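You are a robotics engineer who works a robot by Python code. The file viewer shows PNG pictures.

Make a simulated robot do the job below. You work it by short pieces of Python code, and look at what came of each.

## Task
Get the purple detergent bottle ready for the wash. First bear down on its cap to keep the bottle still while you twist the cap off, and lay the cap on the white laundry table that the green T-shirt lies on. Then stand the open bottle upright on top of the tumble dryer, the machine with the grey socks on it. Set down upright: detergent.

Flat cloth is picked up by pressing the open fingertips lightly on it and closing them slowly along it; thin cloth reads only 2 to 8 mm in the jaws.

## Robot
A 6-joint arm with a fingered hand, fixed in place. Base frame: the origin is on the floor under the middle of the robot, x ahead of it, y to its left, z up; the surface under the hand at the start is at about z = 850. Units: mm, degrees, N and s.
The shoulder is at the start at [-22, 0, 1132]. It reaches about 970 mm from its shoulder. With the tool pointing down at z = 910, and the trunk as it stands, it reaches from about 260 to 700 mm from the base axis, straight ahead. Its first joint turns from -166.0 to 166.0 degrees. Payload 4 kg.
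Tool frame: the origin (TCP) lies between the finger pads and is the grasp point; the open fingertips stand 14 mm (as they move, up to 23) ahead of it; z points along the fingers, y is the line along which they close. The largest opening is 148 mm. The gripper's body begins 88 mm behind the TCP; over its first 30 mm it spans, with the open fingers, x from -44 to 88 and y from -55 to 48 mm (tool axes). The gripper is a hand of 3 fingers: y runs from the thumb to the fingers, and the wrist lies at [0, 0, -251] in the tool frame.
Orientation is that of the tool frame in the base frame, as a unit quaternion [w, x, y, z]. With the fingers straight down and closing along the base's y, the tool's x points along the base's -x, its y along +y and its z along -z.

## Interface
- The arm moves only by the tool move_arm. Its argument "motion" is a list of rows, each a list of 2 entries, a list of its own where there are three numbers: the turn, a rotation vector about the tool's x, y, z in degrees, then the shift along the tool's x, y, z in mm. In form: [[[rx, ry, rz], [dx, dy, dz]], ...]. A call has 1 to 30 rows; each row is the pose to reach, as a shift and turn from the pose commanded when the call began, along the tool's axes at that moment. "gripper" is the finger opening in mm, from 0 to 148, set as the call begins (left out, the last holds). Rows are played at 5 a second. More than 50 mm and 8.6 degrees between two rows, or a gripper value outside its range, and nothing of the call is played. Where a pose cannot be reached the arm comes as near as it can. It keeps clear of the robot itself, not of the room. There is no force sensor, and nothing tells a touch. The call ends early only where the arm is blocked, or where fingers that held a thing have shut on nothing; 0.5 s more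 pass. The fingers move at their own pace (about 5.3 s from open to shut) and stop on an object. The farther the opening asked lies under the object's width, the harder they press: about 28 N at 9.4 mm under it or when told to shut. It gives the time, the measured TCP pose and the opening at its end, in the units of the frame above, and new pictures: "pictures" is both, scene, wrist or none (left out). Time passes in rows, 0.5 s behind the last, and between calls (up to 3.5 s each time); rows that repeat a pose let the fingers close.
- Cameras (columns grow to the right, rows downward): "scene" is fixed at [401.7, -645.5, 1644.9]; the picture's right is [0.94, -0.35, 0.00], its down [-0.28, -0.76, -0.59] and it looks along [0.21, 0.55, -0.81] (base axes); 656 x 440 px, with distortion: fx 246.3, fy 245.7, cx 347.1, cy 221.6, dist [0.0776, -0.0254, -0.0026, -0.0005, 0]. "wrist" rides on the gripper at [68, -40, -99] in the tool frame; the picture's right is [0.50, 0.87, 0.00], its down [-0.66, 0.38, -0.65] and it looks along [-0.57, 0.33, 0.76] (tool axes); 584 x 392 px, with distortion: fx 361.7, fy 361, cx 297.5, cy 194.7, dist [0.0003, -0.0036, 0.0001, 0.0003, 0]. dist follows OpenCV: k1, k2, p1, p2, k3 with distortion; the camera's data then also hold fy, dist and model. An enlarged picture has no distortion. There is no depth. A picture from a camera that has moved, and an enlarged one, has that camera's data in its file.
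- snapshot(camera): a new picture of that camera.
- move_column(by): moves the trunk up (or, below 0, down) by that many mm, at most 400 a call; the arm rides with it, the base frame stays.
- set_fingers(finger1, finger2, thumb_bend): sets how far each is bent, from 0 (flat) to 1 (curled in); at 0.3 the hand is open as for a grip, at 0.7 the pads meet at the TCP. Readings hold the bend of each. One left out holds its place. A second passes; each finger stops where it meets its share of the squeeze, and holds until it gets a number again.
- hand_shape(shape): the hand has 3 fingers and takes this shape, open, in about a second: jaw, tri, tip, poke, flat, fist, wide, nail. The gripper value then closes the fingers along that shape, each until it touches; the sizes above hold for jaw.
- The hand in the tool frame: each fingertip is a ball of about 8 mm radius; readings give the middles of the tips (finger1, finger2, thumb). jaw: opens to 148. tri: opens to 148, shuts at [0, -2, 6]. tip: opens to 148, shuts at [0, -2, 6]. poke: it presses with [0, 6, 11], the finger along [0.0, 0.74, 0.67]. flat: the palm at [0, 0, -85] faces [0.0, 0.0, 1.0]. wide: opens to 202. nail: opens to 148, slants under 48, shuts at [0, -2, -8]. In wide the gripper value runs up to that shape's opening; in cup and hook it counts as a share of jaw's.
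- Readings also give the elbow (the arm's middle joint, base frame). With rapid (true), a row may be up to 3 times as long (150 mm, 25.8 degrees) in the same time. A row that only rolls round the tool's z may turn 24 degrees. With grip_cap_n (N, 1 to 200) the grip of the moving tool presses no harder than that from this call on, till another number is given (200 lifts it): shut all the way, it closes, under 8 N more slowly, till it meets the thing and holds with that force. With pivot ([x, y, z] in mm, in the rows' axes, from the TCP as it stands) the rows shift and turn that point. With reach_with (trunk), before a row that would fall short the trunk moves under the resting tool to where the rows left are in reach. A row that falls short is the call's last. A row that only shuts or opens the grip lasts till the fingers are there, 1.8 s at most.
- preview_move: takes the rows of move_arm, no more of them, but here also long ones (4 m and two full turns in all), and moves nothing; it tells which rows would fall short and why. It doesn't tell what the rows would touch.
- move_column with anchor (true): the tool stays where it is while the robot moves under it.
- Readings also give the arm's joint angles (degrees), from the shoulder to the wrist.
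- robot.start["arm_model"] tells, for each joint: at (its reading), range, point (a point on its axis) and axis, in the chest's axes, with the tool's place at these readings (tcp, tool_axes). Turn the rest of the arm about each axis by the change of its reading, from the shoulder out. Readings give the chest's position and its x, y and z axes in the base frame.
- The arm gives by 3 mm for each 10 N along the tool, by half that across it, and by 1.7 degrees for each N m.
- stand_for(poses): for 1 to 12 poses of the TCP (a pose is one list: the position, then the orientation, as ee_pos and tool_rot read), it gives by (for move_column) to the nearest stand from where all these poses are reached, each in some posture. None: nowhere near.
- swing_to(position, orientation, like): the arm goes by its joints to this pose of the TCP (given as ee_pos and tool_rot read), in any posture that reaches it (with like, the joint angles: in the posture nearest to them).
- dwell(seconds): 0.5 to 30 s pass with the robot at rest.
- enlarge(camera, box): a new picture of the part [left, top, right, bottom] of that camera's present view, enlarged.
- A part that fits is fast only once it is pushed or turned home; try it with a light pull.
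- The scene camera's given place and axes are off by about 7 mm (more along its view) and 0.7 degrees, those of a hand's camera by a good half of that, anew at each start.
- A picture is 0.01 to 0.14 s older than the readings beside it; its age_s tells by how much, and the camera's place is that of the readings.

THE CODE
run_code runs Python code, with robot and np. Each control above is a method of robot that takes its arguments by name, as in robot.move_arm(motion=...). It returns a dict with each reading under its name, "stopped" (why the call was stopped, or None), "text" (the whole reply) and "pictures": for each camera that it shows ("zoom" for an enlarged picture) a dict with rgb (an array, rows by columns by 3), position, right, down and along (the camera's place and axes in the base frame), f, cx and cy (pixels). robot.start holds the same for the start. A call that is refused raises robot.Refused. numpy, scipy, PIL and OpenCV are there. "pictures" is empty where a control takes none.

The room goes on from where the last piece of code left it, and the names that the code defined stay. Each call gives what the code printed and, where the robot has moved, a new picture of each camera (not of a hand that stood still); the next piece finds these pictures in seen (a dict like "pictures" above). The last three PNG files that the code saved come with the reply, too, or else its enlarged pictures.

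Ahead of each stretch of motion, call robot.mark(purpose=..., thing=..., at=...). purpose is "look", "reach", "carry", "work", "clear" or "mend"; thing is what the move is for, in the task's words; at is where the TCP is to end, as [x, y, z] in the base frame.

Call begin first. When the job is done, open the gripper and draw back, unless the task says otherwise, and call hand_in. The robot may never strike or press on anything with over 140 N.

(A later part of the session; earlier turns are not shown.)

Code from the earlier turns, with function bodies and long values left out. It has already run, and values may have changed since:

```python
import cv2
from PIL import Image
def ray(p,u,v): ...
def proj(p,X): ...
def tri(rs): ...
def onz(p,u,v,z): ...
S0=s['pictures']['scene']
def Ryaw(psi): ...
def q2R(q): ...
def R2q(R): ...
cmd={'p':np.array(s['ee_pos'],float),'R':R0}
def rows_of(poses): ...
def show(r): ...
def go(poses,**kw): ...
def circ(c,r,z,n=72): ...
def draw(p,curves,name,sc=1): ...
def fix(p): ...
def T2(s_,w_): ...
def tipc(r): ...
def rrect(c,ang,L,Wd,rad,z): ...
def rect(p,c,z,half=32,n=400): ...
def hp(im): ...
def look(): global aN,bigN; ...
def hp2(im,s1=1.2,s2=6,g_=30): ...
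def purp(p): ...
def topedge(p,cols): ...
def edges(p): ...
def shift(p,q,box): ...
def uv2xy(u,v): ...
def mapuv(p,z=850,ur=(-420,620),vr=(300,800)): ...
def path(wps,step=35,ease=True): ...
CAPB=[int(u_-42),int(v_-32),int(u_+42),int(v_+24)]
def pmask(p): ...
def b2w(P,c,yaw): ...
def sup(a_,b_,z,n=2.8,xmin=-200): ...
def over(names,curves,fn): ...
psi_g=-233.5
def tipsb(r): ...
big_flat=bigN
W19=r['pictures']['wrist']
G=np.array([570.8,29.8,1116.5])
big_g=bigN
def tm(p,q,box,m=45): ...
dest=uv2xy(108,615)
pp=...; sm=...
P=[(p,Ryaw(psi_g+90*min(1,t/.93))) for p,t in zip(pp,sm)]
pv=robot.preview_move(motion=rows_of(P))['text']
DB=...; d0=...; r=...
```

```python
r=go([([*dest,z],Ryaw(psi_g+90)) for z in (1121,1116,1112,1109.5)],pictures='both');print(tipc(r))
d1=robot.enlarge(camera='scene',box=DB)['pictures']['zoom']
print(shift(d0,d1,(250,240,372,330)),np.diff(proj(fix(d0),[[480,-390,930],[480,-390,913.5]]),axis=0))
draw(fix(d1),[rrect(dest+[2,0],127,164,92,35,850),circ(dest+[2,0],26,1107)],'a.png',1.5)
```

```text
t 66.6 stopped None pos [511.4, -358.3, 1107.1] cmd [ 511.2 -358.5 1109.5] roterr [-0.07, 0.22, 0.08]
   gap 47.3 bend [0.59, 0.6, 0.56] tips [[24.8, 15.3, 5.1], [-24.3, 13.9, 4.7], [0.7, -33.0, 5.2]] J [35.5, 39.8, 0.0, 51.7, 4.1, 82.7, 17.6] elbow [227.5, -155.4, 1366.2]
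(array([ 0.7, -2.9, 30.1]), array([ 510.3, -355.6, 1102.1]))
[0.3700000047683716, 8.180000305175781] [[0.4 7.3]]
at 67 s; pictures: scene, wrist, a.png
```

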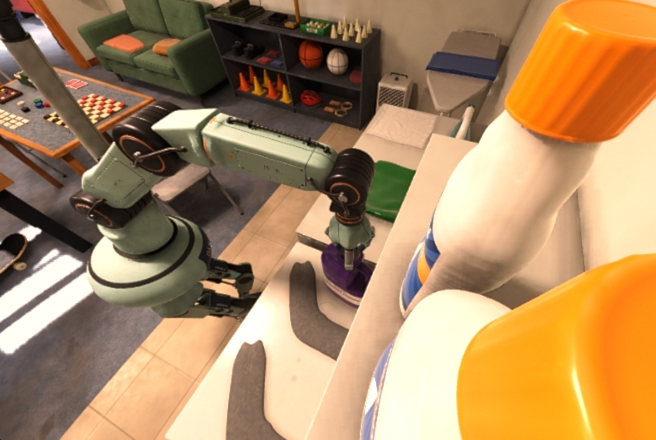

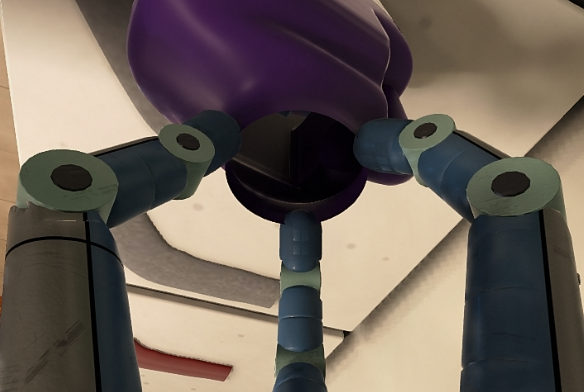

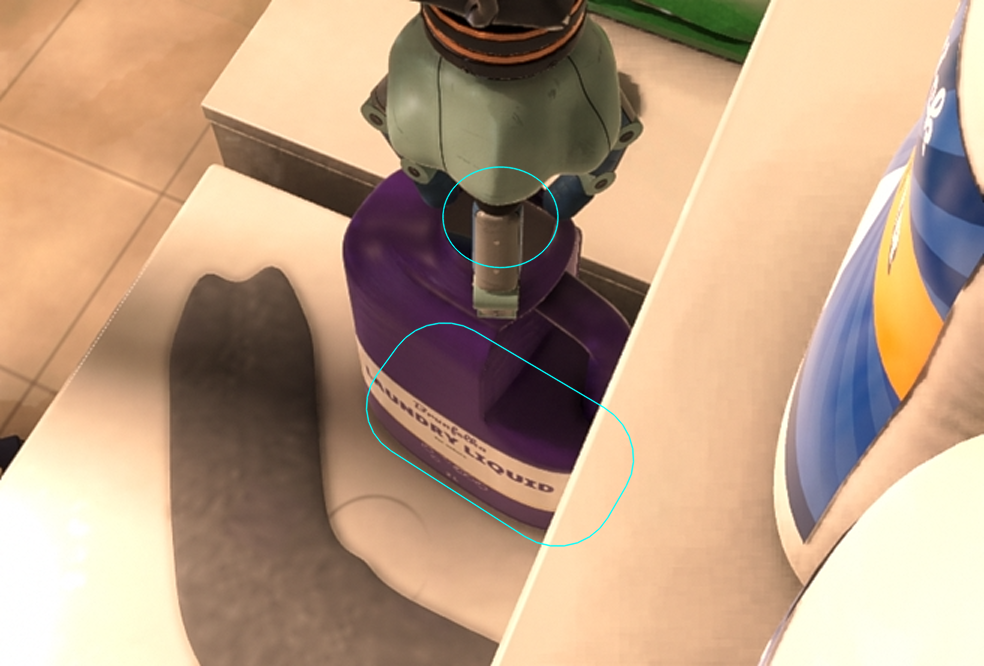

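```python
W23=r['pictures']['wrist']
r=go([([*dest,z],Ryaw(psi_g+90)) for z in (1106,1102.5)],pictures='both');print(tipc(r))
d2=robot.enlarge(camera='scene',box=DB)['pictures']['zoom']
print(shift(d1,d2,(250,240,372,330)),np.diff(proj(fix(d0),[[480,-390,930],[480,-390,923]]),axis=0))
print('hand',shift(d1,d2,(265,20,410,120)),np.diff(proj(fix(d0),[[511,-380,1220],[511,-380,1213]]),axis=0))
print('in hand',shift(W23,r['pictures']['wrist'],(340,5,400,100)))
```

```text
t 67.3 stopped None pos [509.7, -359.8, 1105.1] cmd [ 511.2 -358.5 1102.5] roterr [-0.04, 0.11, 0.08]
   gap 47.3 bend [0.59, 0.6, 0.56] tips [[24.8, 15.3, 5.1], [-24.3, 13.9, 4.7], [0.7, -33.0, 5.2]] J [35.6, 39.9, 0.0, 52.0, 4.1, 82.2, 17.4] elbow [226.4, -160.5, 1363.2]
(array([ 0.7, -2.9, 30.1]), array([ 508.6, -357.1, 1100.1]))
[-0.019999999552965164, 2.009999990463257] [[0.2 3.1]]
hand [-1.600000023841858, 4.820000171661377] [[-0.2  6.9]]
in hand [0.17000000178813934, 0.029999999329447746]
at 67 s; pictures: scene, wrist, 136_zoom.png
```

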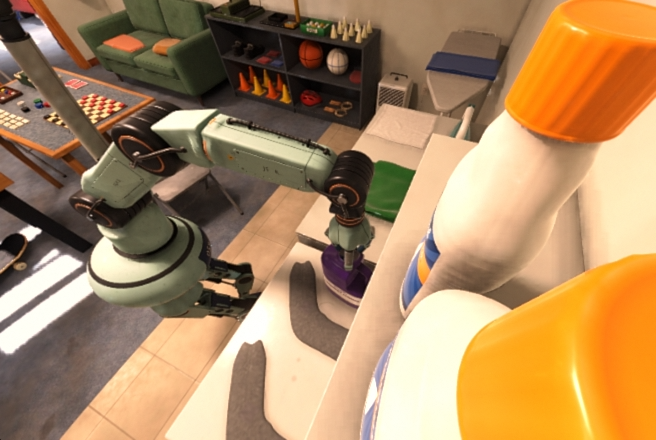

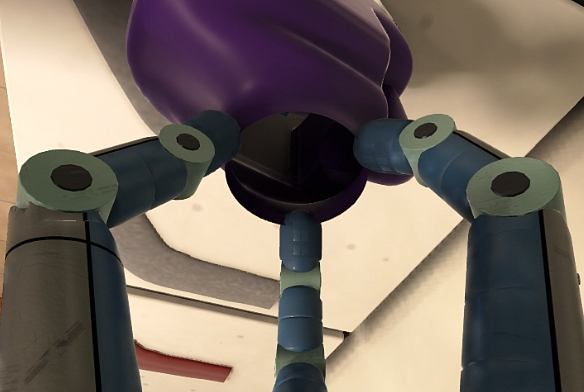

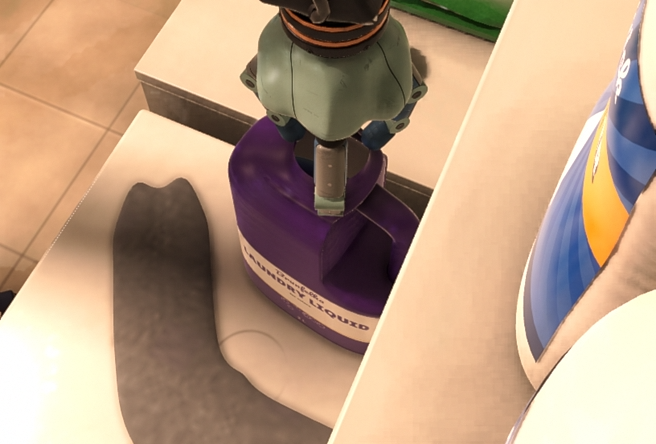

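```python
end=np.array([*uv2xy(85,470),1240])
robot.mark(purpose='clear',thing='purple detergent bottle',at=[float(x) for x in end])
r=go([([*dest,1101.5],Ryaw(psi_g+90))]+[([*dest,1102],Ryaw(psi_g+90))]+[([*dest,1104],Ryaw(psi_g+90))],gripper=100)
pp,sm=path([cmd['p'],[*dest,1150],[*uv2xy(105,595),1190],end],step=38)
r=go([(p,Ryaw(psi_g+90)) for p in pp],pictures='both')
d3=robot.enlarge(camera='scene',box=DB)['pictures']['zoom']
print(shift(d2,d3,(250,240,372,330)))
kc3=robot.enlarge(camera='scene',box=CAPB)['pictures']['zoom']
```

```text
t 69.8 stopped None pos [510.7, -358.1, 1101.9] cmd [ 511.2 -358.5 1104. ] roterr [0.04, 0.25, 0.08]
   gap 98.4 bend [0.43, 0.43, 0.44] tips [[50.1, 28.3, 6.2], [-51.2, 29.4, 6.7], [0.6, -58.3, 6.0]] J [35.5, 40.0, 0.0, 52.2, 4.1, 82.1, 17.5] elbow [226.4, -160.5, 1363.2]
t 72.3 stopped None pos [393.9, -271.7, 1239.5] cmd [ 392.4 -272.2 1240. ] roterr [-0.04, 0.11, 0.08]
   gap 98.4 bend [0.43, 0.43, 0.44] tips [[50.1, 28.3, 6.2], [-51.2, 29.4, 6.7], [0.6, -58.3, 6.0]] J [36.3, 11.7, 0.0, 76.7, 4.2, 85.8, 17.1] elbow [111.0, -67.0, 1480.3]
[-0.07000000029802322, 0.800000011920929]
at 72 s; pictures: scene, wrist, 140_zoom.png, 141_zoom.png
```

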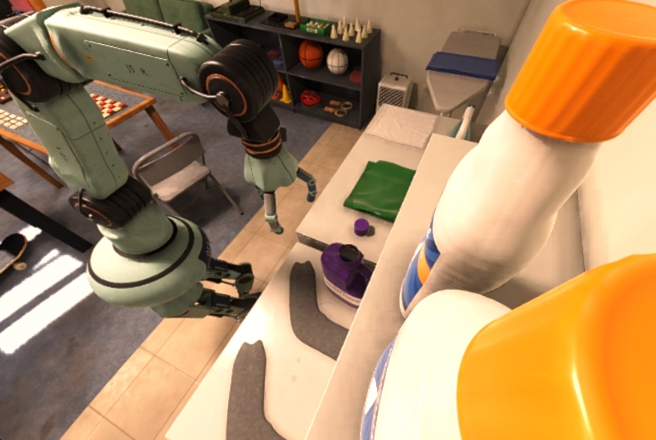

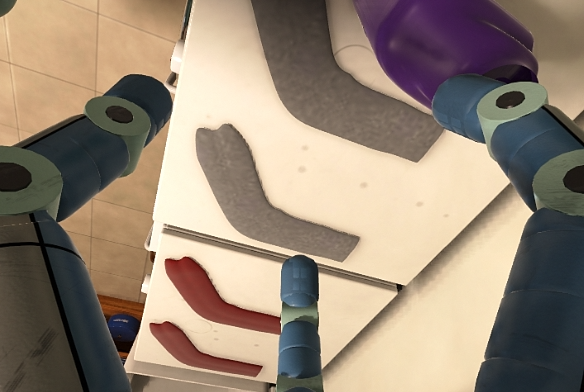

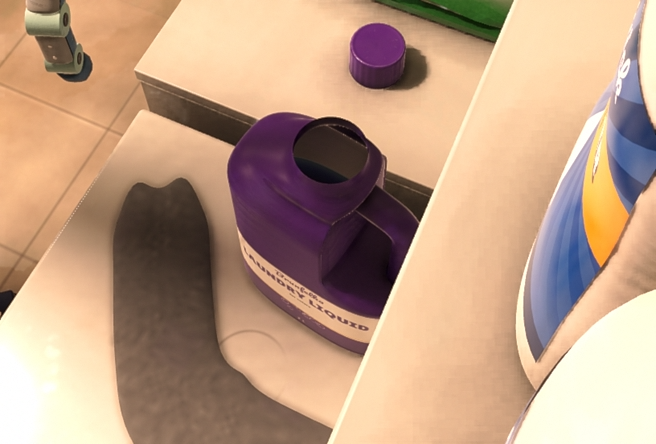

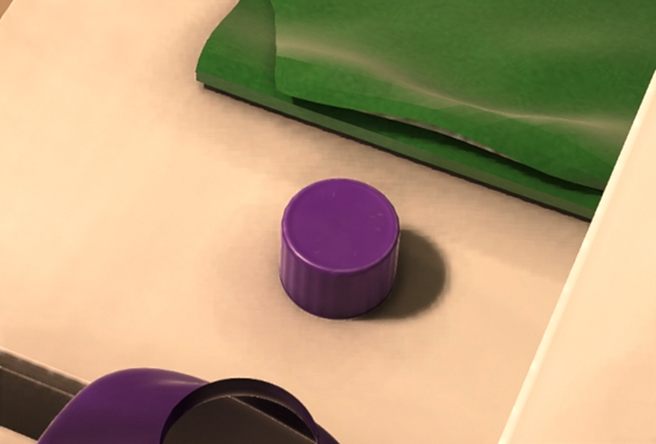

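```python
SN=seen['scene']['rgb']
df=np.clip(np.abs(SN.astype(int)-S0['rgb'].astype(int))*3,0,255).astype(np.uint8)
Image.fromarray(cv2.resize(np.hstack([S0['rgb'][80:440,200:520],SN[80:440,200:520],df[80:440,200:520]]),None,fx=1.6,fy=1.6,interpolation=cv2.INTER_CUBIC)).save('a.png')
cm=onz(fix(d3),330,150,1096);print(cm)
draw(fix(d3),[rrect(cm,127,158,88,35,848),circ(cm,26,1096)],'b.png',1.5)
```

```text
[ 511.7 -356.7 1096. ]
at 72 s; pictures: a.png, b.png
```

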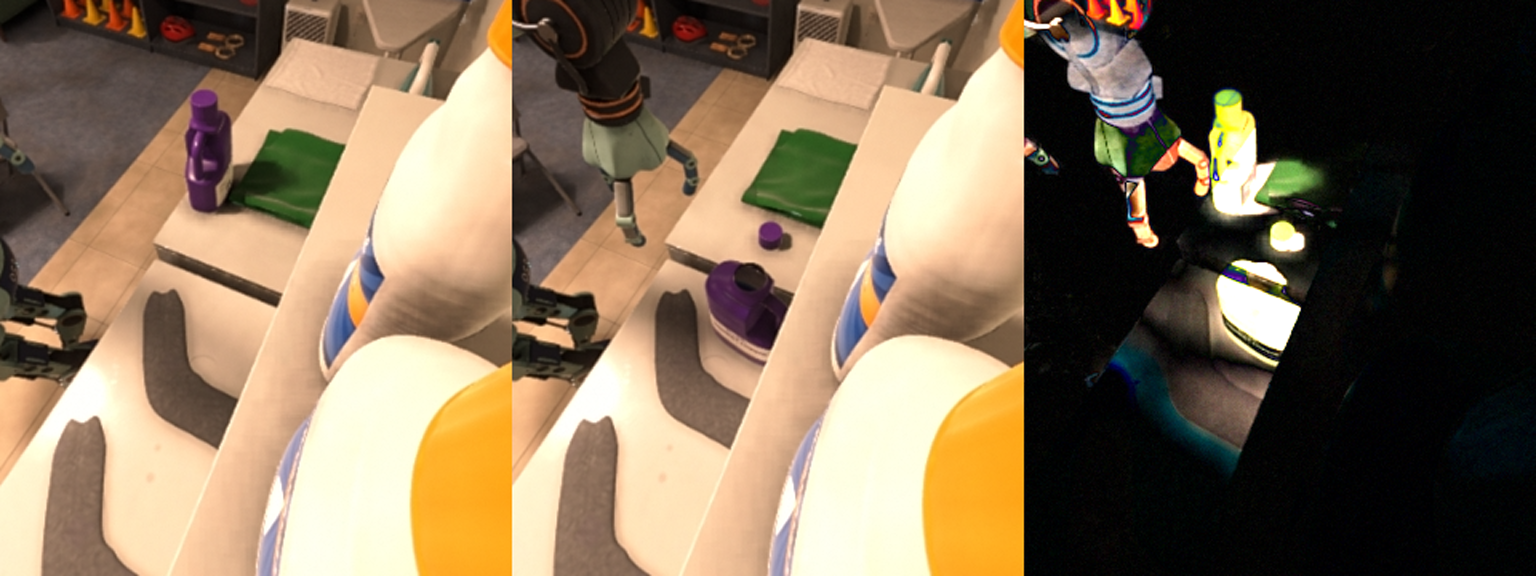

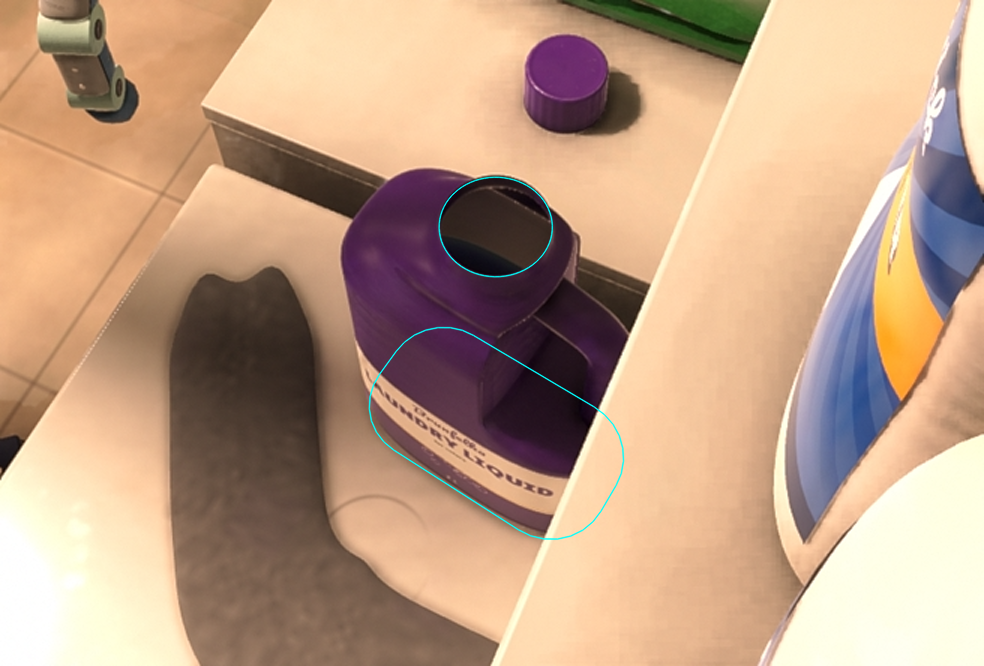

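Request:
hand_in()

```text
Handed in.
```

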